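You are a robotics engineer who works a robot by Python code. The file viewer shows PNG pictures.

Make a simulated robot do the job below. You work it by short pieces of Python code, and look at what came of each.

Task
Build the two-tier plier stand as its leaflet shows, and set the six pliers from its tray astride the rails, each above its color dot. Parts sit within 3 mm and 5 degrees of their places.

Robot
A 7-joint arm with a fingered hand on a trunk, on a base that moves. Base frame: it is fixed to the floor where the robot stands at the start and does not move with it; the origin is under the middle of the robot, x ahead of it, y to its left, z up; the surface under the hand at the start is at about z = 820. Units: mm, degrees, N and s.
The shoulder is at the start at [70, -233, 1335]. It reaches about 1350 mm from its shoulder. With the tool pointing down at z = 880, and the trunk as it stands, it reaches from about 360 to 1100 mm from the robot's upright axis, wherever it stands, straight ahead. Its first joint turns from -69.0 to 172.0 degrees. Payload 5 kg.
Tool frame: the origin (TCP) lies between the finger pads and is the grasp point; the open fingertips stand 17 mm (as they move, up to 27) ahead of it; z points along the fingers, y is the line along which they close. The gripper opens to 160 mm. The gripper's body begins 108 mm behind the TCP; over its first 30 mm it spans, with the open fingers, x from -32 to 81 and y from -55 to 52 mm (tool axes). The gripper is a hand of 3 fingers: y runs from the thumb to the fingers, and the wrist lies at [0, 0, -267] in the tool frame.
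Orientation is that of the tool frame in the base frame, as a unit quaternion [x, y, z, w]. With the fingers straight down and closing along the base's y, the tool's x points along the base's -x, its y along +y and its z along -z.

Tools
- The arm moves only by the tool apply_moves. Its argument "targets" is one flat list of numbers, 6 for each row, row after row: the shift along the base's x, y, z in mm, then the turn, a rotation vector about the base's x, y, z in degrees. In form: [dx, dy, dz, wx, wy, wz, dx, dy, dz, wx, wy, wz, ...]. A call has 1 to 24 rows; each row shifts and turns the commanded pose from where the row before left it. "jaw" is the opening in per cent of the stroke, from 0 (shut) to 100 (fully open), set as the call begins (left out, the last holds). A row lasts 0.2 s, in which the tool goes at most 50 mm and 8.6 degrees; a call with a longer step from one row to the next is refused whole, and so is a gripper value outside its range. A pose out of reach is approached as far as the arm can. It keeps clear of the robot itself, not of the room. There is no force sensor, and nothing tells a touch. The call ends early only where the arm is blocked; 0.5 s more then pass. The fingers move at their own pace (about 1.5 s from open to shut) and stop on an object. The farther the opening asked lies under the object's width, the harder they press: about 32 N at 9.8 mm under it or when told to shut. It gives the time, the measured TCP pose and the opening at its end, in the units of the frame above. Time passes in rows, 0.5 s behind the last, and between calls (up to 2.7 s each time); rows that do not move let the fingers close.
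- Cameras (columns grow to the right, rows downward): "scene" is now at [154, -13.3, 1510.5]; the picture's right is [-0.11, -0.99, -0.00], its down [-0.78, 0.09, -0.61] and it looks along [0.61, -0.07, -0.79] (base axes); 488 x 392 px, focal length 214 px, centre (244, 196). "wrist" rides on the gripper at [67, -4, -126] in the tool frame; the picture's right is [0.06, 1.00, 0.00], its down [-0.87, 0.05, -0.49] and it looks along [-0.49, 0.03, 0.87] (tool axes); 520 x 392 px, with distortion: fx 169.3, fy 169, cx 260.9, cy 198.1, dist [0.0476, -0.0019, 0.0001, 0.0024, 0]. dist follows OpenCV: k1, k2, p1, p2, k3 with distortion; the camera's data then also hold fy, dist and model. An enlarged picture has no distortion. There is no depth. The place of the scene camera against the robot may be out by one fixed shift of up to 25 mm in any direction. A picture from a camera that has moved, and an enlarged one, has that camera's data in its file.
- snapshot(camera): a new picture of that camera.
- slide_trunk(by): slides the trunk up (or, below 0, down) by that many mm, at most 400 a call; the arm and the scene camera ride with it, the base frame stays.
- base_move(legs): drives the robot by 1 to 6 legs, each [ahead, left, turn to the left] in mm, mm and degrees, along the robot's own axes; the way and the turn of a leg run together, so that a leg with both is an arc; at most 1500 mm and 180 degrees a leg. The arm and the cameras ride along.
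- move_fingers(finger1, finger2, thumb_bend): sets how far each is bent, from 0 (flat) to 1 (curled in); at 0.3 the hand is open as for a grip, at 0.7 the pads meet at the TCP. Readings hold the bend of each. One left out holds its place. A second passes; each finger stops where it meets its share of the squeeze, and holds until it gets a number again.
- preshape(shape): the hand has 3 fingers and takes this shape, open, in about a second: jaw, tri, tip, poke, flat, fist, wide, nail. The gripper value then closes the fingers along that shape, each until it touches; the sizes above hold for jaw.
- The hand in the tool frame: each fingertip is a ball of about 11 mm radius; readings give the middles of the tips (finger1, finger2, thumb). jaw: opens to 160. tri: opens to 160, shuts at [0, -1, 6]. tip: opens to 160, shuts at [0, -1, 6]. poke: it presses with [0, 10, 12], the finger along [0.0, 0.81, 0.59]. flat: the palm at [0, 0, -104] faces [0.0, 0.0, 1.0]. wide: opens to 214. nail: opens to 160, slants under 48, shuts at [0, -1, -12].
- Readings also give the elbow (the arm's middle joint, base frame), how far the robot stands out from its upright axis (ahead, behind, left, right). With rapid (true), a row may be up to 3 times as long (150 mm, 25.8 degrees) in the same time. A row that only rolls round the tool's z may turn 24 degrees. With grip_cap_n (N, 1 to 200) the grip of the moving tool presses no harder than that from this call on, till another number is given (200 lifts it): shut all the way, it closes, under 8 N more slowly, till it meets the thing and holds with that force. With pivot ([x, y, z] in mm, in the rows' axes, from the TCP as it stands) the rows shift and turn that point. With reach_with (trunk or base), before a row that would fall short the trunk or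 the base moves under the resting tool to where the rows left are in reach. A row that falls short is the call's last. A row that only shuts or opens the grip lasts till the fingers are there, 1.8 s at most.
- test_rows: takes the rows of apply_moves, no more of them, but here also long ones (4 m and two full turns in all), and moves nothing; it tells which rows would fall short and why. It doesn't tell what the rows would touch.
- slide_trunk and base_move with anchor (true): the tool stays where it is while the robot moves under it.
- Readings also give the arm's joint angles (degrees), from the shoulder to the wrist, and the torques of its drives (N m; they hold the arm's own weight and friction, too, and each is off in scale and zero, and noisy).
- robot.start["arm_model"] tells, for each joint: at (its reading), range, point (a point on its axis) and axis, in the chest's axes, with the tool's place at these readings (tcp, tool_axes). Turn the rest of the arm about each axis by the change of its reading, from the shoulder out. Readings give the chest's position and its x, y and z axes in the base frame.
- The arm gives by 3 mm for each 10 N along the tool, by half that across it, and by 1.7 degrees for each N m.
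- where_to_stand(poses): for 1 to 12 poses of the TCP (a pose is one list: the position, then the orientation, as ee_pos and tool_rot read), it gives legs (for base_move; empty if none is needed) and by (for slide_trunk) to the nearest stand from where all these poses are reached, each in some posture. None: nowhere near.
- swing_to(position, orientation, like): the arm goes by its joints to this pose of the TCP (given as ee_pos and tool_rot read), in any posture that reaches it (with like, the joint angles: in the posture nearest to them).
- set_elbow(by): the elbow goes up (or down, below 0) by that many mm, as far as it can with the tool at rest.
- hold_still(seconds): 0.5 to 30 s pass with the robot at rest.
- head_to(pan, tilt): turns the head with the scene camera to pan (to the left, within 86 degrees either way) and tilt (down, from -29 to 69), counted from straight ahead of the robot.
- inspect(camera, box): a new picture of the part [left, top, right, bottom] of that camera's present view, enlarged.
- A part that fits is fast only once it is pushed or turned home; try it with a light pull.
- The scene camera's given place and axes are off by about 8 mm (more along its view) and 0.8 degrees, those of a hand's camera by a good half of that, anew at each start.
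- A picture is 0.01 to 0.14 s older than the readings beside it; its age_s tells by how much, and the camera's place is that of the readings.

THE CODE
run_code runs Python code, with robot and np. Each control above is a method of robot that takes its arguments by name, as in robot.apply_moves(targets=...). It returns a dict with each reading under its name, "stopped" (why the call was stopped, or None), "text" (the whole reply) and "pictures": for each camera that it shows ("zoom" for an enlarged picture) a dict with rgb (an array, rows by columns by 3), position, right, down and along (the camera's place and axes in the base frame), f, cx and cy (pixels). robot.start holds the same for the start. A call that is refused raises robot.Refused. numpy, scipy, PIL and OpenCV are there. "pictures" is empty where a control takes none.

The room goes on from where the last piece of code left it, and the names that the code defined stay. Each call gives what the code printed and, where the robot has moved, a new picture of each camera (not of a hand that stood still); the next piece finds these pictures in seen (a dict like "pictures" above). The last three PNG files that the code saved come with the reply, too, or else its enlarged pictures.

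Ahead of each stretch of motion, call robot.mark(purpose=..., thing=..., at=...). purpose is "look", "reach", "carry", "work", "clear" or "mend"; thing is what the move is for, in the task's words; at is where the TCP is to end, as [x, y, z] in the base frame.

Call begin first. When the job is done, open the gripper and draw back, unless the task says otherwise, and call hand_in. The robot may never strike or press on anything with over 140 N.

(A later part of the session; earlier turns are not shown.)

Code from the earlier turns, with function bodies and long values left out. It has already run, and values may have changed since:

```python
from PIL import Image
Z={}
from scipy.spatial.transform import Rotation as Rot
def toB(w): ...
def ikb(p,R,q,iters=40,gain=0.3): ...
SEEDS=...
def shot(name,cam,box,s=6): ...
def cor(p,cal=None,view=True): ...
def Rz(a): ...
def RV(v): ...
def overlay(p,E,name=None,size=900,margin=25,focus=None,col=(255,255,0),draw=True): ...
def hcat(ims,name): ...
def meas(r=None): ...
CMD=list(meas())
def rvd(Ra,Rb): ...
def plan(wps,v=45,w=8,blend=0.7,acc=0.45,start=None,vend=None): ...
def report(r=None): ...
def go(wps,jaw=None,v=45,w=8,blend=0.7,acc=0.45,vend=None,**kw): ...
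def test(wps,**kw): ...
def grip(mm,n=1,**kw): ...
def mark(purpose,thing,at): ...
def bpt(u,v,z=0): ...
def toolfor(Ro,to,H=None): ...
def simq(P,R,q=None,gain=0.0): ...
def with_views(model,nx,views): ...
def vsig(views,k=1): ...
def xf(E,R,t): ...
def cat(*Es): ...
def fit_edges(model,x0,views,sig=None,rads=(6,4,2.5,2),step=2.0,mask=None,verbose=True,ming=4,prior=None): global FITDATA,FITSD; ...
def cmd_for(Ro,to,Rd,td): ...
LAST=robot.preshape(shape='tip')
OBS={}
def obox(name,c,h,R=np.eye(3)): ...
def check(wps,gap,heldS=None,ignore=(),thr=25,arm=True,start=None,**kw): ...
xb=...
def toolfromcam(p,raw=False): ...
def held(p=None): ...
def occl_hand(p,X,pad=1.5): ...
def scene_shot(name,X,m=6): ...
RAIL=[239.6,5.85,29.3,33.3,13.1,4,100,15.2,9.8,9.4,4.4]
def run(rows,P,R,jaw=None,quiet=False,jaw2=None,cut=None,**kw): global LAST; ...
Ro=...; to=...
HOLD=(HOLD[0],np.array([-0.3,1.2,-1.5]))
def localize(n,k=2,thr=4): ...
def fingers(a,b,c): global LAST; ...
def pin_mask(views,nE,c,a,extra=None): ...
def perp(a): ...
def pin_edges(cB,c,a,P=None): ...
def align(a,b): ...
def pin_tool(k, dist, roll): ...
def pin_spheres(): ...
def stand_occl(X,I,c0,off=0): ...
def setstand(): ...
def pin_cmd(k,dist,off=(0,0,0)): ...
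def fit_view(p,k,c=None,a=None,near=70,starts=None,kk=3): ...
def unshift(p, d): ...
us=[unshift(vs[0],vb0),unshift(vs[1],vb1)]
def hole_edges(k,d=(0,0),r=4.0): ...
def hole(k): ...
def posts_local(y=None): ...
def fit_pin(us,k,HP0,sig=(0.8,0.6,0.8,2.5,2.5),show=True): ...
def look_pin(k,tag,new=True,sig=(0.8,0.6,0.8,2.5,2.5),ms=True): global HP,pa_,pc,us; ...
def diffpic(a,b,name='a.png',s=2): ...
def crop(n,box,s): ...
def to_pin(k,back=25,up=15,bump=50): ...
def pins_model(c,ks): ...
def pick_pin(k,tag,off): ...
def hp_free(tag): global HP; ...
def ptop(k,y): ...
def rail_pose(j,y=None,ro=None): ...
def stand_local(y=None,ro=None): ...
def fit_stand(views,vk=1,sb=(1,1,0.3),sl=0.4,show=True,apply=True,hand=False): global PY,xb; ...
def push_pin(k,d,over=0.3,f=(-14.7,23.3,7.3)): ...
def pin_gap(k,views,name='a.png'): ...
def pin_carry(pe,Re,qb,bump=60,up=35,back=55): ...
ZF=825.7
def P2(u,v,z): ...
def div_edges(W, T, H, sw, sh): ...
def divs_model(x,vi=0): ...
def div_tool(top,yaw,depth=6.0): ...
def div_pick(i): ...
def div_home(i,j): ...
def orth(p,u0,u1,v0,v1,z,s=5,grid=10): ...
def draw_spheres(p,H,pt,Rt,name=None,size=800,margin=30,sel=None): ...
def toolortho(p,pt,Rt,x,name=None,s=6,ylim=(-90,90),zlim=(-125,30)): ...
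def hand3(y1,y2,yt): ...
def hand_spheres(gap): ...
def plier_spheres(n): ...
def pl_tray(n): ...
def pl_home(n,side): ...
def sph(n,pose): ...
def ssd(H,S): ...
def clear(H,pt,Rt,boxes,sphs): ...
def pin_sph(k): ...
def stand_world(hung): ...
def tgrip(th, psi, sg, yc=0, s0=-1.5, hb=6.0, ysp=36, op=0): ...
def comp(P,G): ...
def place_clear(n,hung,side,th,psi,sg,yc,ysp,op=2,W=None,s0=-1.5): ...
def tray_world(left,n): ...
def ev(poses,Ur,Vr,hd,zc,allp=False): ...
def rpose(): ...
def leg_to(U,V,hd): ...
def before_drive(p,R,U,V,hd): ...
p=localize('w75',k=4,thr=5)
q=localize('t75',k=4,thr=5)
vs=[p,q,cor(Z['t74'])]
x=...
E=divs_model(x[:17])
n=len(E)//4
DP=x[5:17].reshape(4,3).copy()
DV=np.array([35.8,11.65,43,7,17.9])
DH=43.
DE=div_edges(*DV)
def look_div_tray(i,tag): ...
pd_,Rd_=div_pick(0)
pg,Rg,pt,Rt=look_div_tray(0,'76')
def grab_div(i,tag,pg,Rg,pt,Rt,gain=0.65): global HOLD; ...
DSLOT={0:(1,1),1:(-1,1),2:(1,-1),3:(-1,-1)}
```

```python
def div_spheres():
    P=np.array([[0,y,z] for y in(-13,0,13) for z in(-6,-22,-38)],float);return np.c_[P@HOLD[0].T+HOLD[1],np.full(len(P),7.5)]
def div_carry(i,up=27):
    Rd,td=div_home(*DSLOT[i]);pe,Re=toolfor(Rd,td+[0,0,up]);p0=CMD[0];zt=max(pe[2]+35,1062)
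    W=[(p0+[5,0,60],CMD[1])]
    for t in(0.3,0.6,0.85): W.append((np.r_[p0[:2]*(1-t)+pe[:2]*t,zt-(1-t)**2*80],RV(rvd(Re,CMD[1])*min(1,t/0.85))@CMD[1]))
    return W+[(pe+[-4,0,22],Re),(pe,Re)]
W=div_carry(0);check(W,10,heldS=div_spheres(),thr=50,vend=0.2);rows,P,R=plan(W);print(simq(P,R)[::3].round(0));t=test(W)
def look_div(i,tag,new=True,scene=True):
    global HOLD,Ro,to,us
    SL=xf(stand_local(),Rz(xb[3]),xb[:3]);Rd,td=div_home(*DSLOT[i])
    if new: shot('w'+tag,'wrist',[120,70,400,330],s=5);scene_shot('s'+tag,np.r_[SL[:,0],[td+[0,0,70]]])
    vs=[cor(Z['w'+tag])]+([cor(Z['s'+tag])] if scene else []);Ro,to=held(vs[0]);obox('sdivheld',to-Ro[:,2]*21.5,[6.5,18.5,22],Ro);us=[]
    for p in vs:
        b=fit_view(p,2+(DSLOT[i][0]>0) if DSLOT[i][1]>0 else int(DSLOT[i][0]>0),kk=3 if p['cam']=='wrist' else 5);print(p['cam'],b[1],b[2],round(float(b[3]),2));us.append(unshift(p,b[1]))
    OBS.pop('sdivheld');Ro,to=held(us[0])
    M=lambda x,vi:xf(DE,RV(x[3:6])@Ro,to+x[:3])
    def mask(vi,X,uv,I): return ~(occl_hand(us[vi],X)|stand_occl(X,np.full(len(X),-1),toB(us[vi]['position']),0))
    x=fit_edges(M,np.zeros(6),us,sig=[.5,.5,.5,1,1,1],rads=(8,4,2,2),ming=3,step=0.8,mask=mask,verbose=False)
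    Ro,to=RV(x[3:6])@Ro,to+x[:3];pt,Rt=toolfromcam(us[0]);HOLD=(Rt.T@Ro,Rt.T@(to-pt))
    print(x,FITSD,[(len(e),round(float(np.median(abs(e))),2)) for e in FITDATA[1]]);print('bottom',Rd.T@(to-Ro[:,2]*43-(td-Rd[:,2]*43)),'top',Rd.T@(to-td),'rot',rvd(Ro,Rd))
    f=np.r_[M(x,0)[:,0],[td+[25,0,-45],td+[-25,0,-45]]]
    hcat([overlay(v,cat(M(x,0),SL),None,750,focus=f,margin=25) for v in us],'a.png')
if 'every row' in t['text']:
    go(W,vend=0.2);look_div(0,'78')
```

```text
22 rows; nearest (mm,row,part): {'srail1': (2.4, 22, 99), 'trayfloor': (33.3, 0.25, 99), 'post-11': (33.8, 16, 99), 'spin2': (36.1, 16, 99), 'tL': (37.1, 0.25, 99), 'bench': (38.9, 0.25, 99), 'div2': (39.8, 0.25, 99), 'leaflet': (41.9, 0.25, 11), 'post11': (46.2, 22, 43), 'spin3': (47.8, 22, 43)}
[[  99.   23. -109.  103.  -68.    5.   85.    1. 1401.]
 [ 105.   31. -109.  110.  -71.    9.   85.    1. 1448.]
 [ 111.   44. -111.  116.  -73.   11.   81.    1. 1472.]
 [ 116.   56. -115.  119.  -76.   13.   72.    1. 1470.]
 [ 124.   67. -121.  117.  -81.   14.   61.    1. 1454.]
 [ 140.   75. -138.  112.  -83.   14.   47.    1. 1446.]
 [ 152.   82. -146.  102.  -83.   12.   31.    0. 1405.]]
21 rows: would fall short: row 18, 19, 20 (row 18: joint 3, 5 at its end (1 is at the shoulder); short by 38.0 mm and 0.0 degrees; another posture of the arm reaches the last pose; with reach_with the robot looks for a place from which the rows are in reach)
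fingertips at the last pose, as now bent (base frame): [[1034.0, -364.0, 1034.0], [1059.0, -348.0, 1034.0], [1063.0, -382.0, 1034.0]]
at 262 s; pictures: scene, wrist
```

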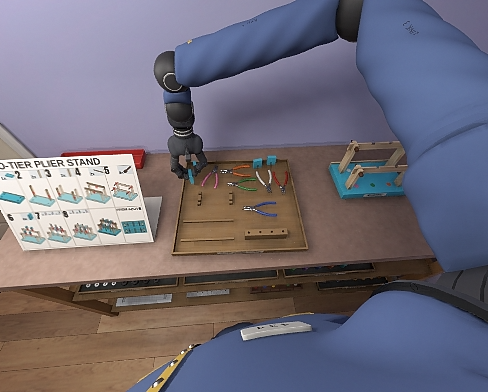

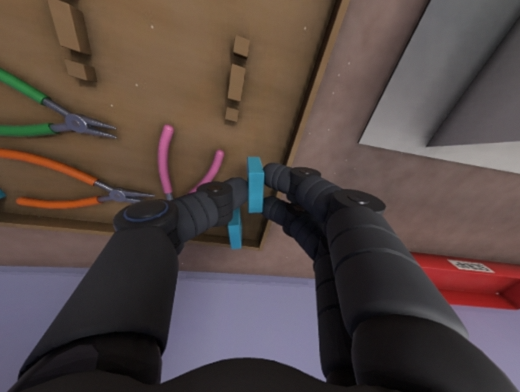

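```python
def ev2(poses,Ur,Vr,hd,zc,f=lambda q:(q[:,2]<-40)&(q[:,0]>0)):
    Rr=Rot.from_euler('z',90+hd,degrees=True).as_matrix();o=np.array([Ur,Vr,zc])+Rr@[7,0,0]
    P=np.array([Rr.T@(np.array(p)-o) for p,R in poses.values()]);RR=np.array([Rr.T@R for p,R in poses.values()]);n=len(SEEDS)
    q,ok,m,pts=ikb(np.repeat(P,n,0),np.repeat(RR,n,0),np.tile(SEEDS,(len(P),1)),iters=30)
    m=np.where(ok&f(q),m,-1).reshape(len(P),n);i=m.argmax(1);return m.max(1),q.reshape(len(P),n,7)[np.arange(len(P)),i]
poses={}
for i in(1,2,3): poses['D%d'%(i+1)]=div_pick(i)
for j in(1,-1):
    for dz in(0,50): Rd,td=div_home(1,j);poses['S%d_%d'%(j,dz)]=toolfor(Rd,td+[0,0,dz])
for n,th,psi in(('blue',30,0),('green',38,14),('orange',40,7),('white',48,0),('red',35,0)):
    G,H=tgrip(th,psi,1);poses[n[:2]+'K']=comp(pl_tray(n),G);poses[n[:2]+'P']=comp(pl_home(n,1),G)
print(list(poses),LAST['chest position'],LAST['trunk travel left (down, up)'])
for st in [(320,-37,15,1330),(320,-37,15,1430),(320,-37,15,1540),(320,-37,0,1330),(320,-37,0,1430),(320,-37,-10,1330),(400,-37,0,1330),(445,-37,0,1330),(445,-37,0,1430),(400,-37,5,1430),(250,-37,0,1330)]:
    m,qq=ev2(poses,*st);print(st,m.round(0))
```

```text
['D2', 'D3', 'D4', 'S1_0', 'S1_50', 'S-1_0', 'S-1_50', 'blK', 'blP', 'grK', 'grP', 'orK', 'orP', 'whK', 'whP', 'reK', 'reP'] [145.7, -289.4, 1332.7] [-727.0, 213.0]
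(320, -37, 15, 1330) [19. 15. 14. -1. -1. -1. -1.  9.  7.  6. 43.  2. 39.  8. 10.  9. -1.]
(320, -37, 15, 1430) [20. 17. 17.  5. -1. 12. -1.  9. 21.  5. 49.  3. 47. 17. 23. 17. 11.]
(320, -37, 15, 1540) [22. 20. 20. 16. 11. 22. 19.  8. 40.  5. 56.  3. 48. 28. 35. 23. 28.]
(320, -37, 0, 1330) [19. 16. 16.  8.  7.  8.  5. 10. 20.  6. 30.  2. 19. 14. 20. 15. 12.]
(320, -37, 0, 1430) [19. 17. 17. 12. 10. 12. 10.  9. 28.  5. 39.  1. 27. 22. 27. 23. 20.]
(320, -37, -10, 1330) [13. 17. 16. 12. 11. 12. 10. 10. 26. -1. 33. -1. 24. 18. 26. 19. 15.]
(400, -37, 0, 1330) [17. 17. 16. 10.  9. 10.  8. 10. 33. -1. 37. -1. 25. 17. 24. 16. 22.]
(445, -37, 0, 1330) [13. 17. 17. 11. 10. 11.  9.  9. 34. -1. 40. -1. 28. 19. 27. 14. 27.]
(445, -37, 0, 1430) [12. 17. 17. 14. 12. 14. 12.  8. 40. -1. 44. -1. 37. 27. 32. 25. 32.]
(400, -37, 5, 1430) [19. 17. 17. 12. 10. 12.  9.  9. 35.  3. 46. -1. 34. 23. 29. 22. 28.]
(250, -37, 0, 1330) [19. 16. 15.  7.  5.  6.  4. 10. 10.  6. 25.  3. 10. 11. 14. 14.  8.]
at 262 s; pictures: none, as the robot has not moved
```

```python
def trunk(by,**kw):
    global LAST
    z0=LAST['ee_pos'][2];LAST=robot.slide_trunk(by=float(by),**kw)
    if not kw.get('anchor'): CMD[0]=CMD[0]+[0,0,by]
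    report();print(LAST['chest position'],LAST['trunk travel left (down, up)'])
trunk(190)
def div_carry(i,up=27):
    Rd,td=div_home(*DSLOT[i]);pe,Re=toolfor(Rd,td+[0,0,up]);p0=CMD[0];zt=max(pe[2]+30,1062 if DSLOT[i][1]>0 else 1050)
    W=[(p0+[5,0,60],CMD[1])] if p0[2]<1000 else []
    for t in(0.3,0.6,0.85): W.append((np.r_[p0[:2]*(1-t)+pe[:2]*t,zt+(1-t)**2*(-80 if p0[2]<1000 else 25)],RV(rvd(Re,CMD[1])*min(1,t/0.85))@CMD[1]))
    return W+[(pe+[-4,0,22],Re),(pe,Re)]
W=div_carry(0);check(W,10,heldS=div_spheres(),thr=50,vend=0.2);rows,P,R=plan(W);print(simq(P,R)[::3].round(0));t=test(W)
if 'every row' in t['text']:
    go(W,vend=0.2);look_div(0,'78')
```

```text
t 265.2 pos [ 132.2  669.  1087.3] err [-2.76  1.68 -1.39] rot err [ 0.17  0.19 -0.05] gap 10.5 stopped None 
 q [97.3, 22.2, -109.8, 102.7, -67.4, 2.9, 85.7] tau [55.55, -1.53, 19.21, -1.35, 0.74, -0.18, 0.19] 
 tips [[14.9, 14.0, 6.3], [-14.8, 14.6, 5.7], [0.1, -16.3, 4.4]] [0.68, 0.68, 0.67]
[146.6, -289.4, 1525.2] [-917.0, 23.0]
20 rows; nearest (mm,row,part): {'srail1': (2.4, 20, 99), 'post-11': (33.0, 14.5, 99), 'spin2': (35.3, 14.5, 99), 'post11': (46.2, 20, 43), 'spin3': (47.8, 20, 43)}
[[  97.   24. -110.  103.  -67.    3.   85.    1. 1579.]
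 [  98.   37. -112.  111.  -67.    1.   81.    1. 1579.]
 [ 100.   50. -115.  115.  -67.   -0.   73.    1. 1574.]
 [ 101.   63. -117.  115.  -69.   -0.   62.    1. 1564.]
 [ 103.   74. -119.  111.  -71.    1.   50.    1. 1550.]
 [ 105.   82. -120.  103.  -73.    3.   36.    1. 1535.]
 [ 103.   85. -121.   97.  -71.    4.   27.    1. 1526.]]
19 rows: every row is in reach
fingertips at the last pose, as now bent (base frame): [[1034.0, -363.0, 1035.0], [1059.0, -347.0, 1035.0], [1063.0, -381.0, 1034.0]]
t 270.1 pos [ 870.33  701.02 1041.8 ] err [-4.48  2.74  1.59] rot err [0.02 0.05 0.08] gap 10.5 stopped None 
 q [98.0, 84.8, -114.6, 97.4, -71.4, 2.7, 27.5] tau [24.12, -7.45, 18.43, 1.73, 0.04, 0.13, 0.07] 
 tips [[14.9, 14.0, 6.3], [-14.8, 14.6, 5.7], [0.1, -16.3, 4.4]] [0.68, 0.68, 0.67]
wrist [-1.12 -0.97  0.36 -0.08 -0.08 -0.08] 1623 0.4
scene [-1.68 -3.74 -0.23 -0.03 -0.   -0.03] 2694 0.24
[ 0.03  0.26  0.16  0.17 -0.38 -0.47] [0.02 0.05 0.06 0.13 0.07 0.1 ] [(204, 0.75), (233, 0.36)]
bottom [-2.57  3.53 28.84] top [-2.76  3.37 28.84] rot [ 0.22 -0.25 -0.21]
at 270 s; pictures: scene, wrist, a.png
```

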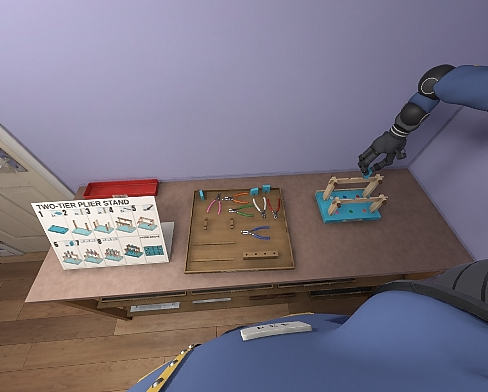

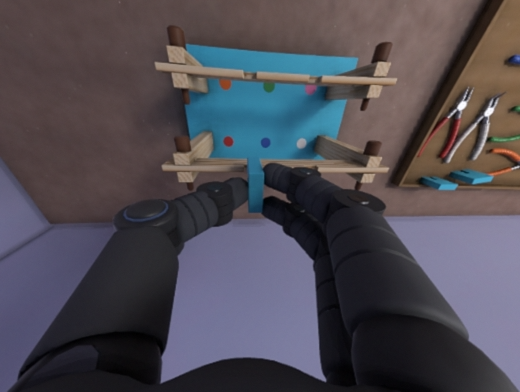

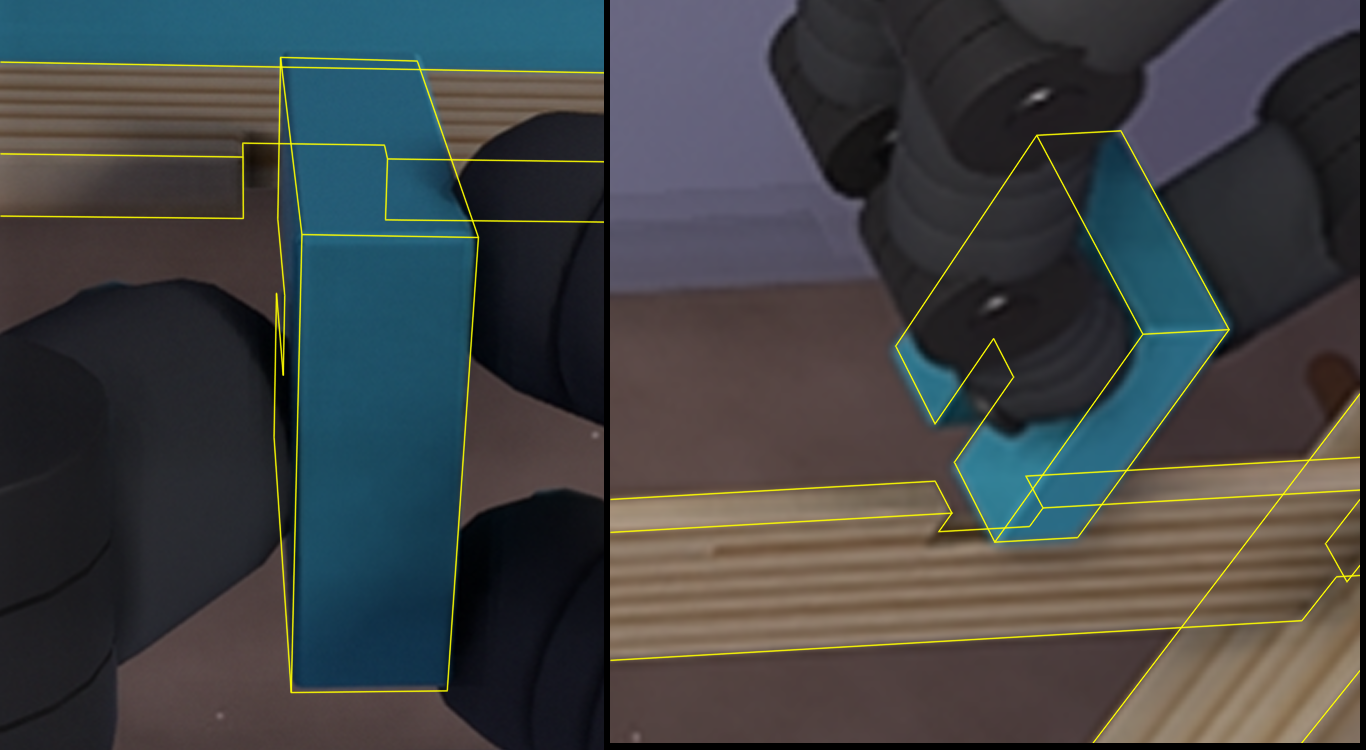

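```python
SL=xf(stand_local(),Rz(xb[3]),xb[:3])
F=lambda i,j:[div_home(i,j)[1]+[-14,0,-14],div_home(i,j)[1]+[14,0,-38]]
hcat([overlay(us[0],SL,None,450,focus=F(i,-1),margin=25) for i in(-1,1)]+[overlay(us[1],SL,None,450,focus=F(-1,1),margin=12)],'a.png')
hcat([overlay(cor(Z['w74']),SL,None,600,focus=F(i,-1),margin=25) for i in(-1,1)],'b.png')
```

```text
at 270 s; pictures: a.png, b.png
```

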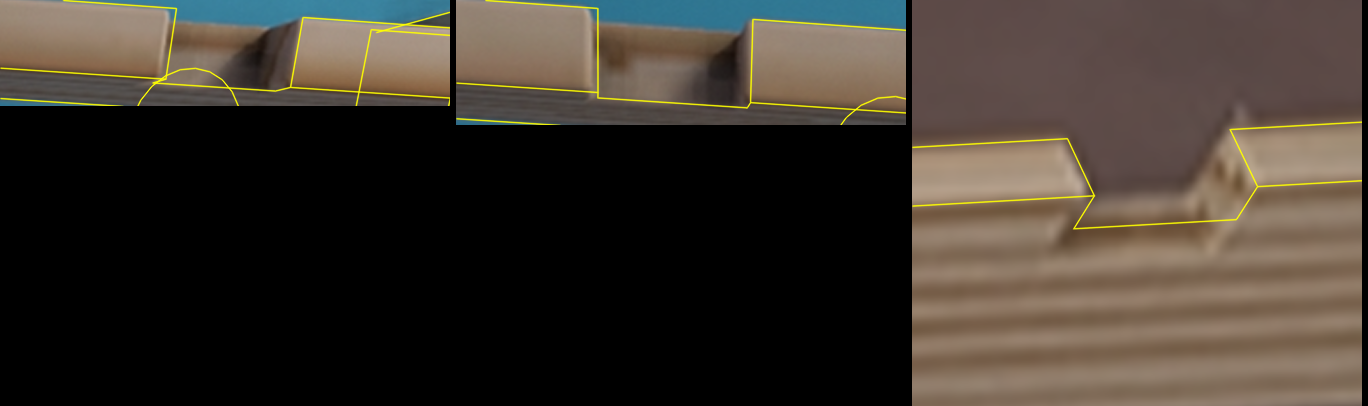

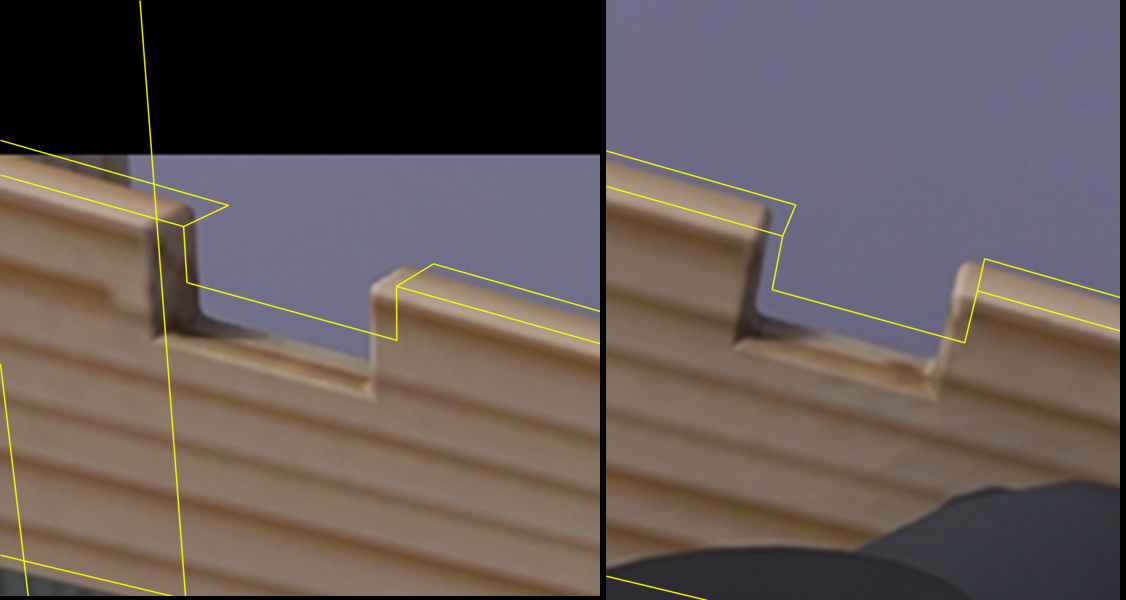

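```python
RAIL[5]=7.7
def div_home(i,j):
    c,R=rail_pose(j);Rb=Rz(xb[3]);return Rb@R,bpt(*(c+R@[i*33.3,0,-7.8+25.1]))
def div_step(i,up,g=1.0,extra=(0,0,0),v=8):
    Rd,td=div_home(*DSLOT[i]);p,R=cmd_for(Ro,to,Rd,td+[0,0,up]);p=CMD[0]+(p-CMD[0])*[g,g,1]+extra;go([(p,R)],v=v)
div_step(0,28.7,0.85);look_div(0,'79')
```

```text
t 270.8 pos [ 873.48  697.75 1038.1 ] err [-3.68  2.14  1.86] rot err [ 0.24 -0.21 -0.02] gap 10.5 stopped None 
 q [97.7, 85.1, -114.7, 97.3, -70.9, 2.6, 27.1] tau [22.84, -6.28, 17.92, 2.46, 0.33, 0.12, 0.08] 
 tips [[14.9, 14.0, 6.3], [-14.8, 14.6, 5.7], [0.1, -16.3, 4.4]] [0.68, 0.68, 0.67]
wrist [-0.16  0.1   0.12  0.04  0.02 -0.13] 1631 0.41
scene [-1.78 -3.59 -0.23 -0.04 -0.01 -0.03] 2707 0.24
[ 0.01 -0.02  0.01  0.14 -0.17  0.04] [0.02 0.05 0.06 0.12 0.06 0.06] [(221, 0.68), (226, 0.39)]
bottom [ 0.47  1.06 28.29] top [ 0.17  0.82 28.29] rot [ 0.33 -0.4  -0.15]
at 271 s; pictures: scene, wrist, a.png
```

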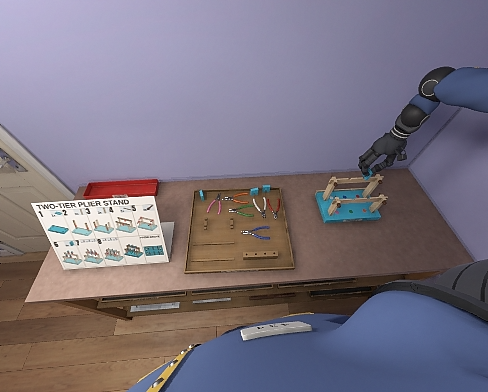

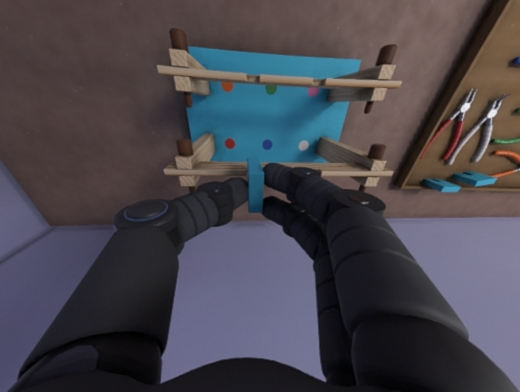

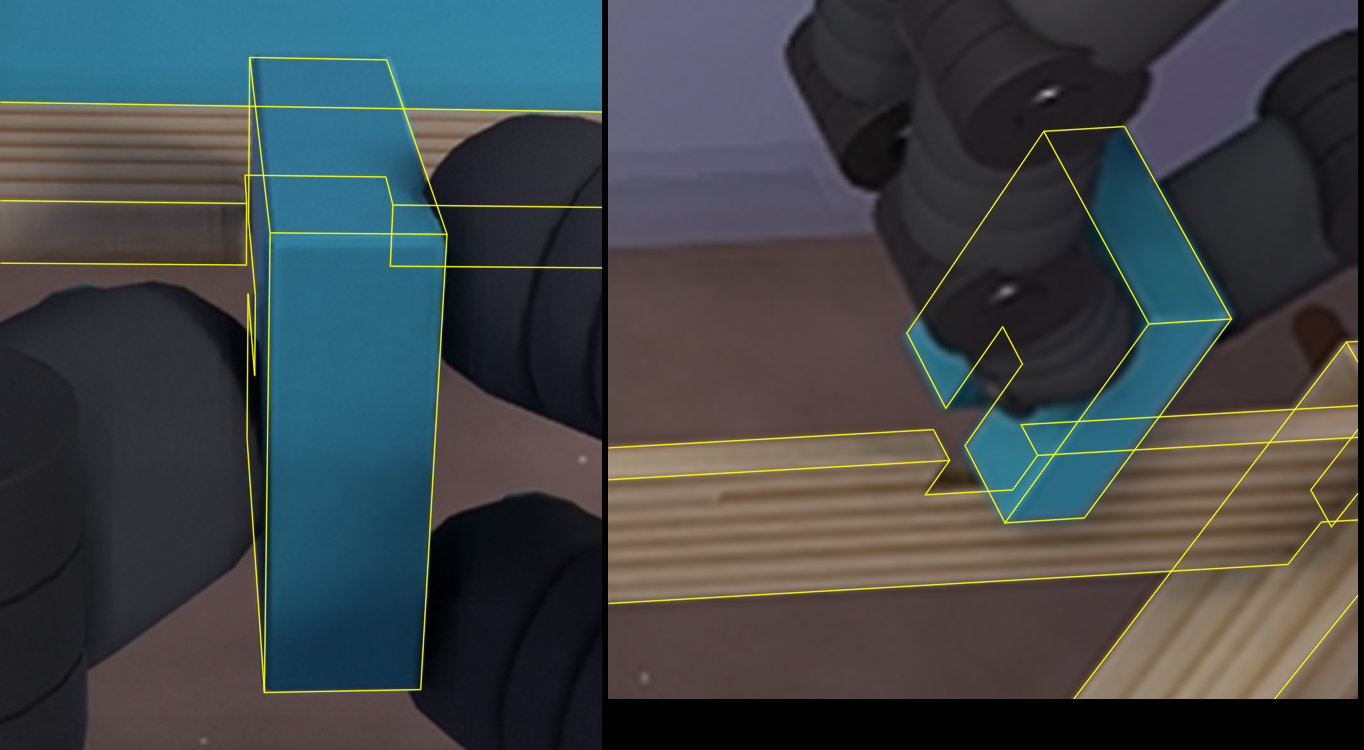

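```python
mark('work','divider',CMD[0]-[0,0,26])
div_step(0,14,0.85,v=6);look_div(0,'80')
```

```text
t 271.8 pos [ 873.21  697.33 1022.1 ] err [-3.76  2.29  0.17] rot err [ 0.28 -0.03  0.2 ] gap 10.6 stopped None 
 q [96.2, 84.7, -115.1, 96.6, -69.1, 3.1, 26.4] tau [24.63, -3.78, 18.31, 0.75, 0.19, 0.12, -0.1] 
 tips [[14.9, 14.0, 6.3], [-14.8, 14.6, 5.7], [0.1, -16.3, 4.4]] [0.68, 0.68, 0.67]
wrist [ 0.36 -0.01 -1.17 -0.05  0.14 -0.15] 1458 0.5
scene [-1.61 -3.32 -0.54 -0.03 -0.   -0.04] 2559 0.22
[ 0.01 -0.    0.01  0.14 -0.26  0.22] [0.02 0.04 0.07 0.12 0.07 0.1 ] [(181, 0.45), (209, 0.36)]
bottom [-0.08  0.05 13.78] top [-0.26 -0.08 13.78] rot [ 0.17 -0.23  0.45]
at 272 s; pictures: scene, wrist, a.png
```

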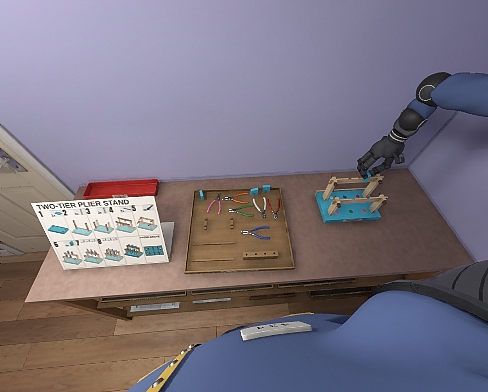

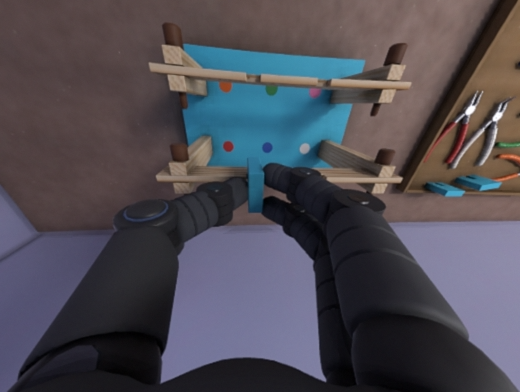

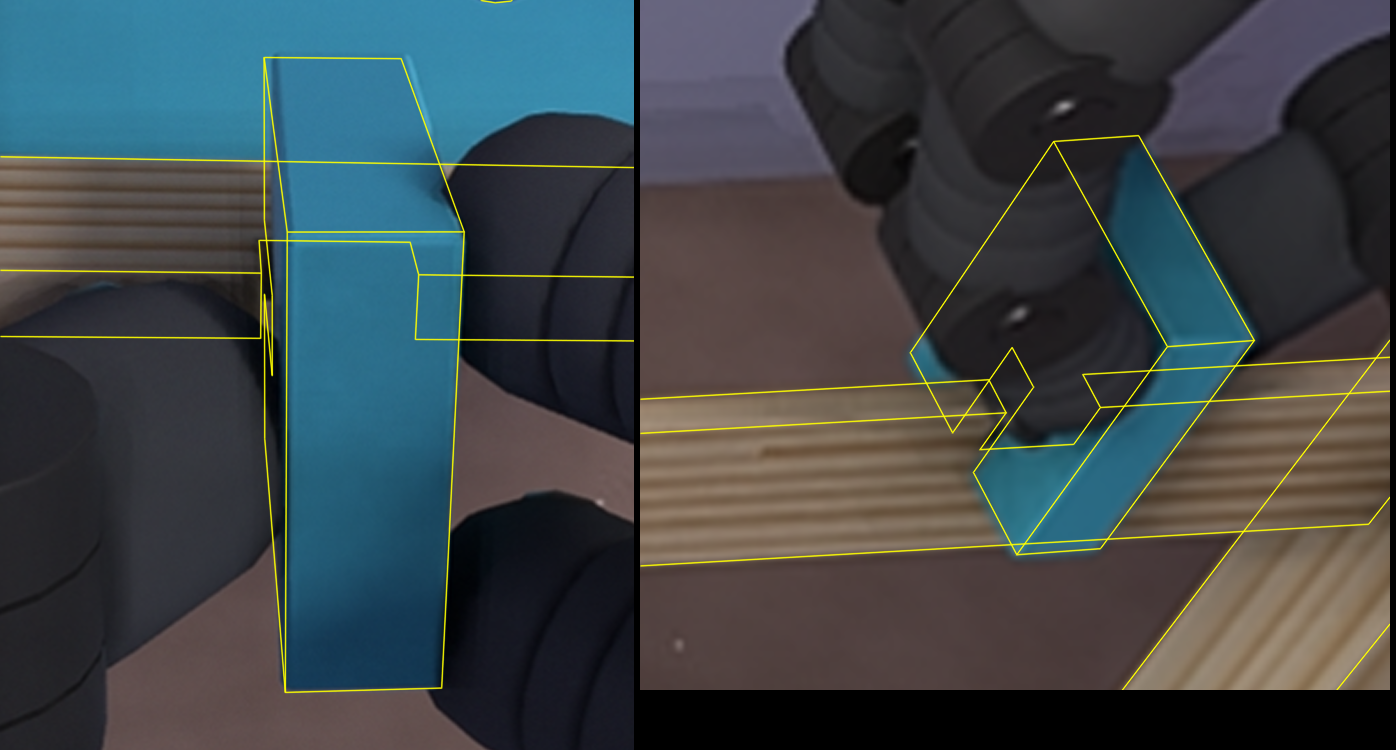

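```python
go([(CMD[0]+[0.5,0,-11.3],CMD[1])],v=5);look_div(0,'81')
```

```text
t 273.0 pos [ 873.52  696.31 1013.2 ] err [-3.95  1.27  2.57] rot err [ 0.38 -0.06  0.09] gap 11.1 stopped None 
 q [95.1, 84.3, -115.3, 96.0, -67.8, 3.0, 26.3] tau [18.73, -3.14, 15.82, 1.46, 0.54, 0.01, -0.17] 
 tips [[14.9, 14.0, 6.3], [-14.8, 14.6, 5.7], [-0.5, -15.4, 4.3]] [0.69, 0.68, 0.67]
wrist [-1.6  -1.38 -0.54 -0.09 -0.08 -0.13] 1419 0.6
scene [-2.48 -3.24 -1.09 -0.04 -0.06 -0.04] 2508 0.25
[-0.4   0.23  0.1  -0.42 -0.09  0.62] [0.02 0.04 0.07 0.12 0.05 0.06] [(233, 0.49), (201, 0.33)]
bottom [0.45 0.51 4.47] top [0.21 0.6  4.47] rot [-0.12 -0.33  1.04]
at 273 s; pictures: scene, wrist, a.png
```

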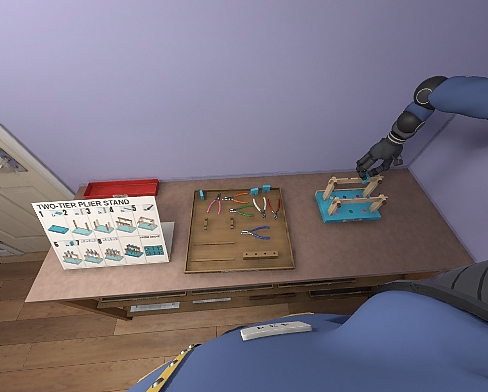

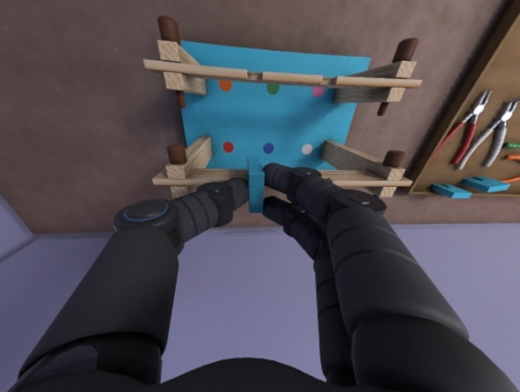

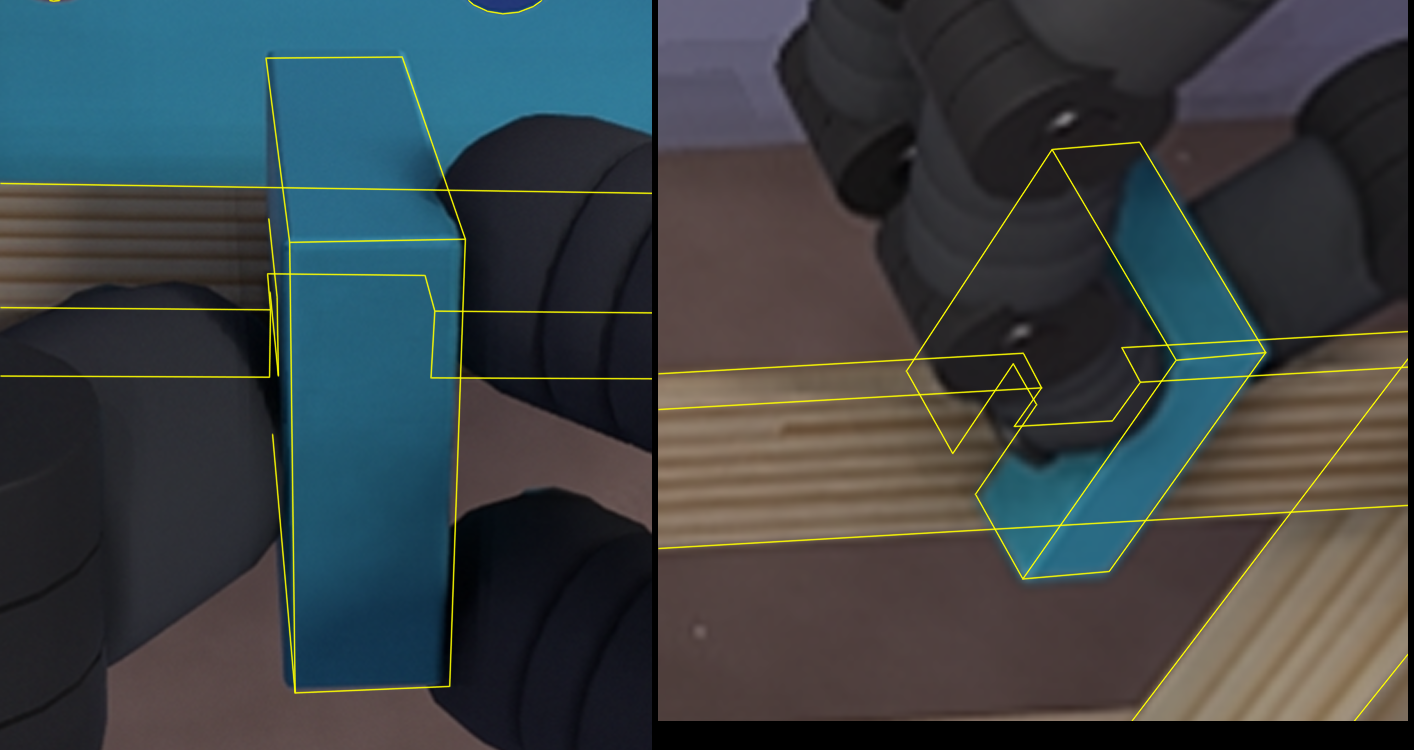

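```python
def div_state(i,tag,new=True,guess=0):
    SL=xf(stand_local(),Rz(xb[3]),xb[:3]);Rd,td=div_home(*DSLOT[i])
    if new: shot('w'+tag,'wrist',[120,70,400,330],s=5);scene_shot('s'+tag,np.r_[SL[:,0],[td+[0,0,70]]])
    vs=[cor(Z['w'+tag]),cor(Z['s'+tag])];nm='sdiv%d%d'%DSLOT[i];obox(nm,td+[0,0,-21.5+1],[6.3,18.3,23],Rd);us=[]
    for p in vs:
        b=fit_view(p,2+(DSLOT[i][0]>0) if DSLOT[i][1]>0 else int(DSLOT[i][0]>0),kk=3 if p['cam']=='wrist' else 5,starts=[(0,0),(2,0),(-2,0),(0,2),(0,-2)]);us.append(unshift(p,b[1]))
    box=OBS.pop(nm);M=lambda x,vi:xf(DE,RV(x[3:6])@Rd,td+x[:3])
    def mask(vi,X,uv,I): return ~(occl_hand(us[vi],X)|stand_occl(X,np.full(len(X),-1),toB(us[vi]['position']),0))
    best=None
    for g in(0,4):
        x=fit_edges(M,np.r_[0,0,g,0,0,0],us,sig=[.5,.5,4,1,1,1.5],rads=(8,4,2,2),ming=3,step=0.8,mask=mask,verbose=False);sc=sum((d[4]*np.exp(-(e/0.7)**2)).sum() for d,e in zip(*FITDATA) if d is not None)
        if best is None or sc>best[0]: best=(sc,x,[(len(e),round(float(np.median(abs(e))),2)) for e in FITDATA[1]])
    x=best[1];print('divider off its seat',x,best[2]);obox(nm,td+[0,0,-21.5],[6,18,21.5],Rd)
    f=np.r_[M(x,0)[:,0],[td+[25,0,-45],td+[-25,0,-45]]];hcat([overlay(v,cat(M(x,0),SL),None,700,focus=f,margin=25) for v in us],'a.png');return x,us
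mark('clear','divider',CMD[0]+[0,0,25])
go([(CMD[0]+[0,0,2.8],CMD[1])],v=5)
rows,P,R=plan([(CMD[0]+[0,0,24],CMD[1])],v=12);run(np.r_[np.zeros((1,6)),rows],np.r_[[CMD[0]],P],np.r_[[CMD[1]],R],jaw=24/1.6)
x,us=div_state(0,'82')
```

```text
t 273.7 pos [ 873.57  696.39 1013.5 ] err [-3.9   1.35  0.07] rot err [ 0.38 -0.06  0.09] gap 10.1 stopped None 
 q [95.2, 84.3, -115.2, 96.1, -68.0, 3.0, 26.3] tau [21.91, -4.6, 15.84, 1.73, 0.17, -0.02, -0.24] 
 tips [[14.9, 14.0, 6.3], [-14.8, 14.6, 5.7], [-0.5, -15.4, 4.3]] [0.69, 0.68, 0.68]
t 275.8 pos [ 873.22  696.97 1037.8 ] err [-4.25  1.93  0.37] rot err [ 0.38 -0.06  0.09] gap 23.8 stopped None 
 q [96.4, 85.2, -113.4, 97.0, -70.9, 3.1, 26.4] tau [22.63, -3.44, 19.19, 0.43, 0.31, 0.17, 0.05] 
 tips [[14.5, 22.4, 6.4], [-15.8, 20.9, 6.8], [0.2, -25.6, 5.1]] [0.64, 0.64, 0.64]
divider off its seat [ 0.02  0.12  0.93 -0.24 -0.64  1.04] [(329, 0.39), (218, 0.36)]
at 276 s; pictures: scene, wrist, a.png
```

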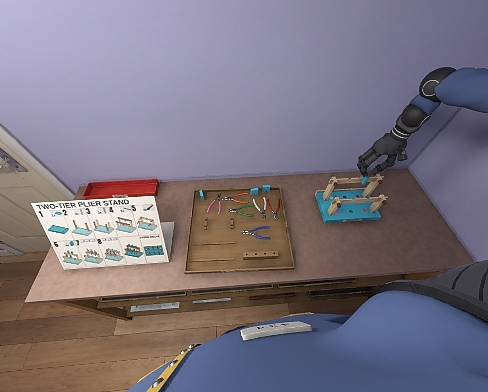

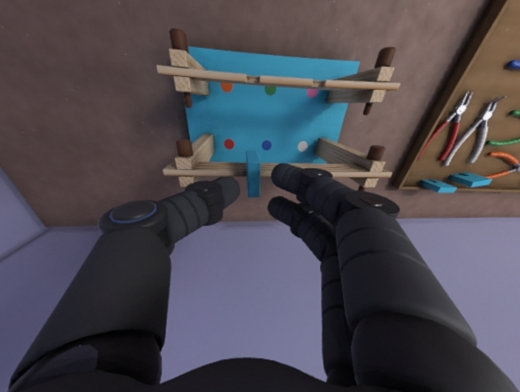

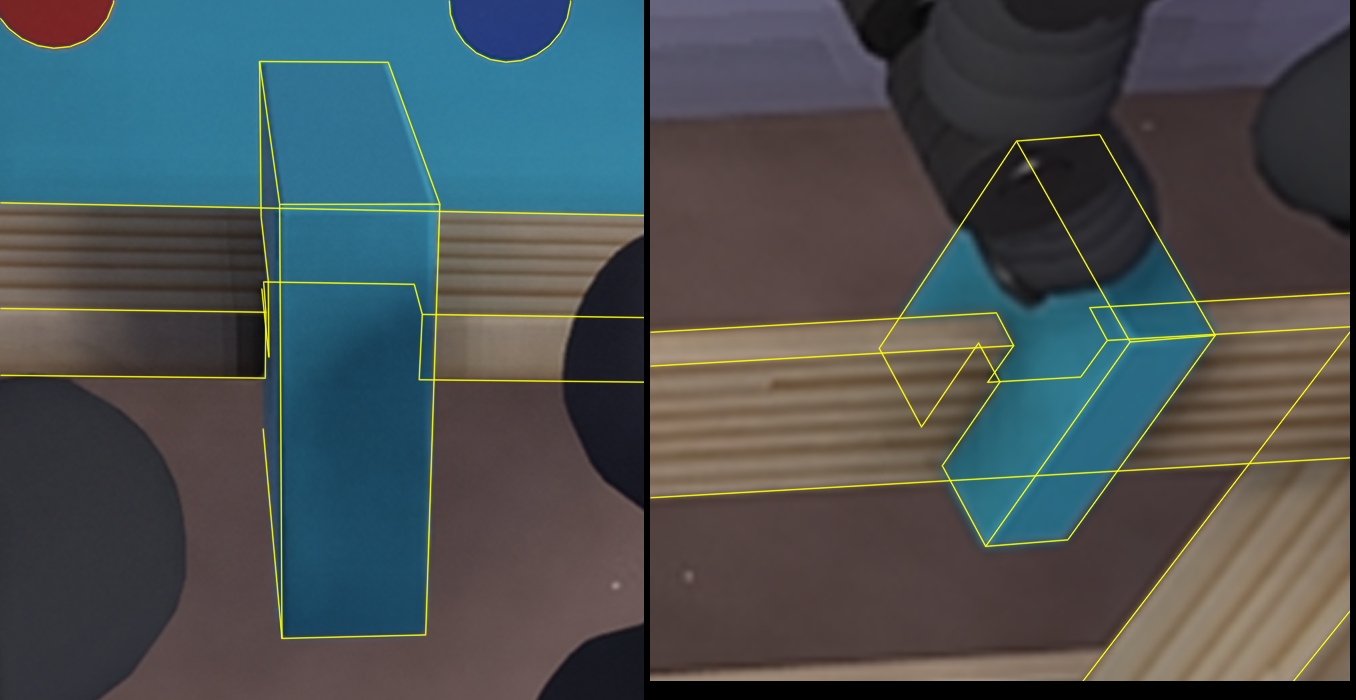

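```python
pt,Rt=toolfromcam(us[0]);Rd,td=div_home(1,1);top=td+[0,0,0.9]
nail=pt+Rt@[0,4.5,19.6];d=top-nail;print(d)
mark('work','divider',CMD[0]+d)
rows,P,R=plan([(CMD[0]+d*[1,1,0]+[0,0,d[2]-2.5],CMD[1])],v=4);run(np.r_[np.zeros((1,6)),rows],np.r_[[CMD[0]],P],np.r_[[CMD[1]],R],jaw=3/1.6)
x,us=div_state(0,'83')
```

```text
[ 4.96 -1.63 -7.04]
t 278.1 pos [ 877.31  695.95 1028.6 ] err [-5.13  2.54  0.71] rot err [0.3  0.08 0.09] gap 0.0 stopped None 
 q [95.5, 85.2, -113.6, 96.4, -69.9, 3.2, 25.8] tau [19.19, -4.92, 16.72, 0.35, 0.2, 0.22, -0.15] 
 tips [[14.4, 5.4, 4.4], [-15.3, 4.8, 5.3], [0.8, -3.3, 3.0]] [0.72, 0.72, 0.7]
divider off its seat [-0.39 -0.49  1.12  0.3  -1.08  1.43] [(131, 0.46), (180, 0.34)]
at 279 s; pictures: scene, wrist, a.png
```

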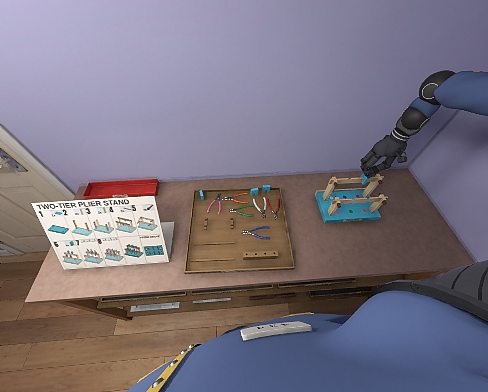

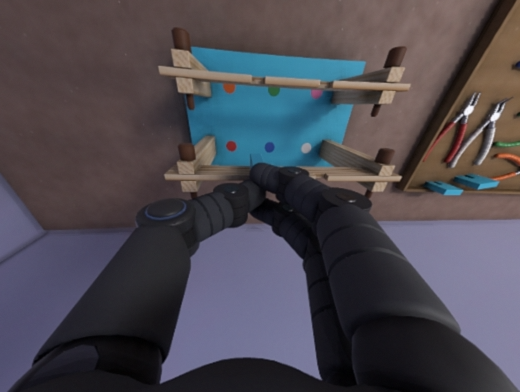

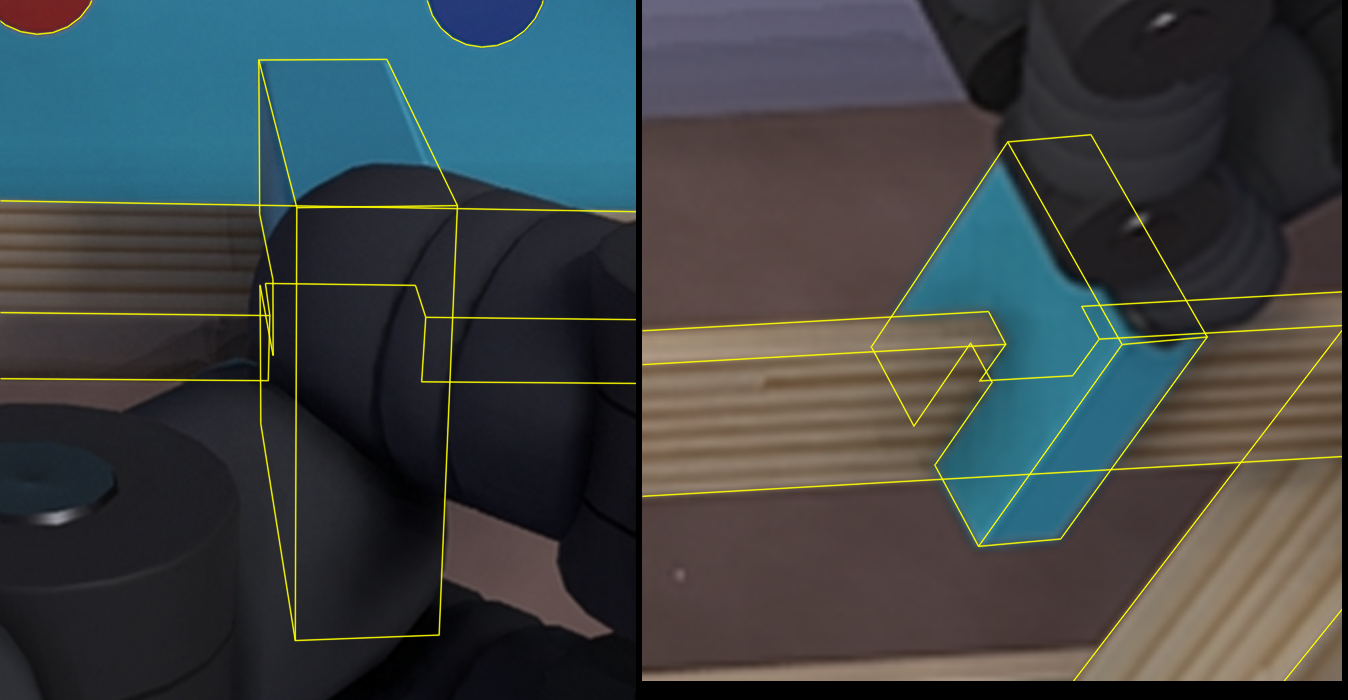

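```python
go([(CMD[0]+[0,0,-2.5],CMD[1])],v=4)
x,us=div_state(0,'84');diffpic('s83','s84','b.png',2)
```

```text
t 281.8 pos [ 877.67  695.96 1028.3 ] err [-4.77  2.55  2.91] rot err [0.3  0.08 0.09] gap 0.0 stopped None 
 q [95.5, 85.2, -113.6, 96.3, -69.8, 3.2, 25.7] tau [18.52, -3.54, 16.5, -0.17, 0.01, 0.04, 0.28] 
 tips [[14.4, 5.4, 4.4], [-15.0, 5.1, 4.2], [0.0, -2.7, 2.5]] [0.72, 0.72, 0.7]
divider off its seat [ 0.01 -0.38  0.97  0.29 -1.09  1.28] [(131, 0.48), (180, 0.36)]
at 283 s; pictures: scene, wrist, a.png, b.png
```

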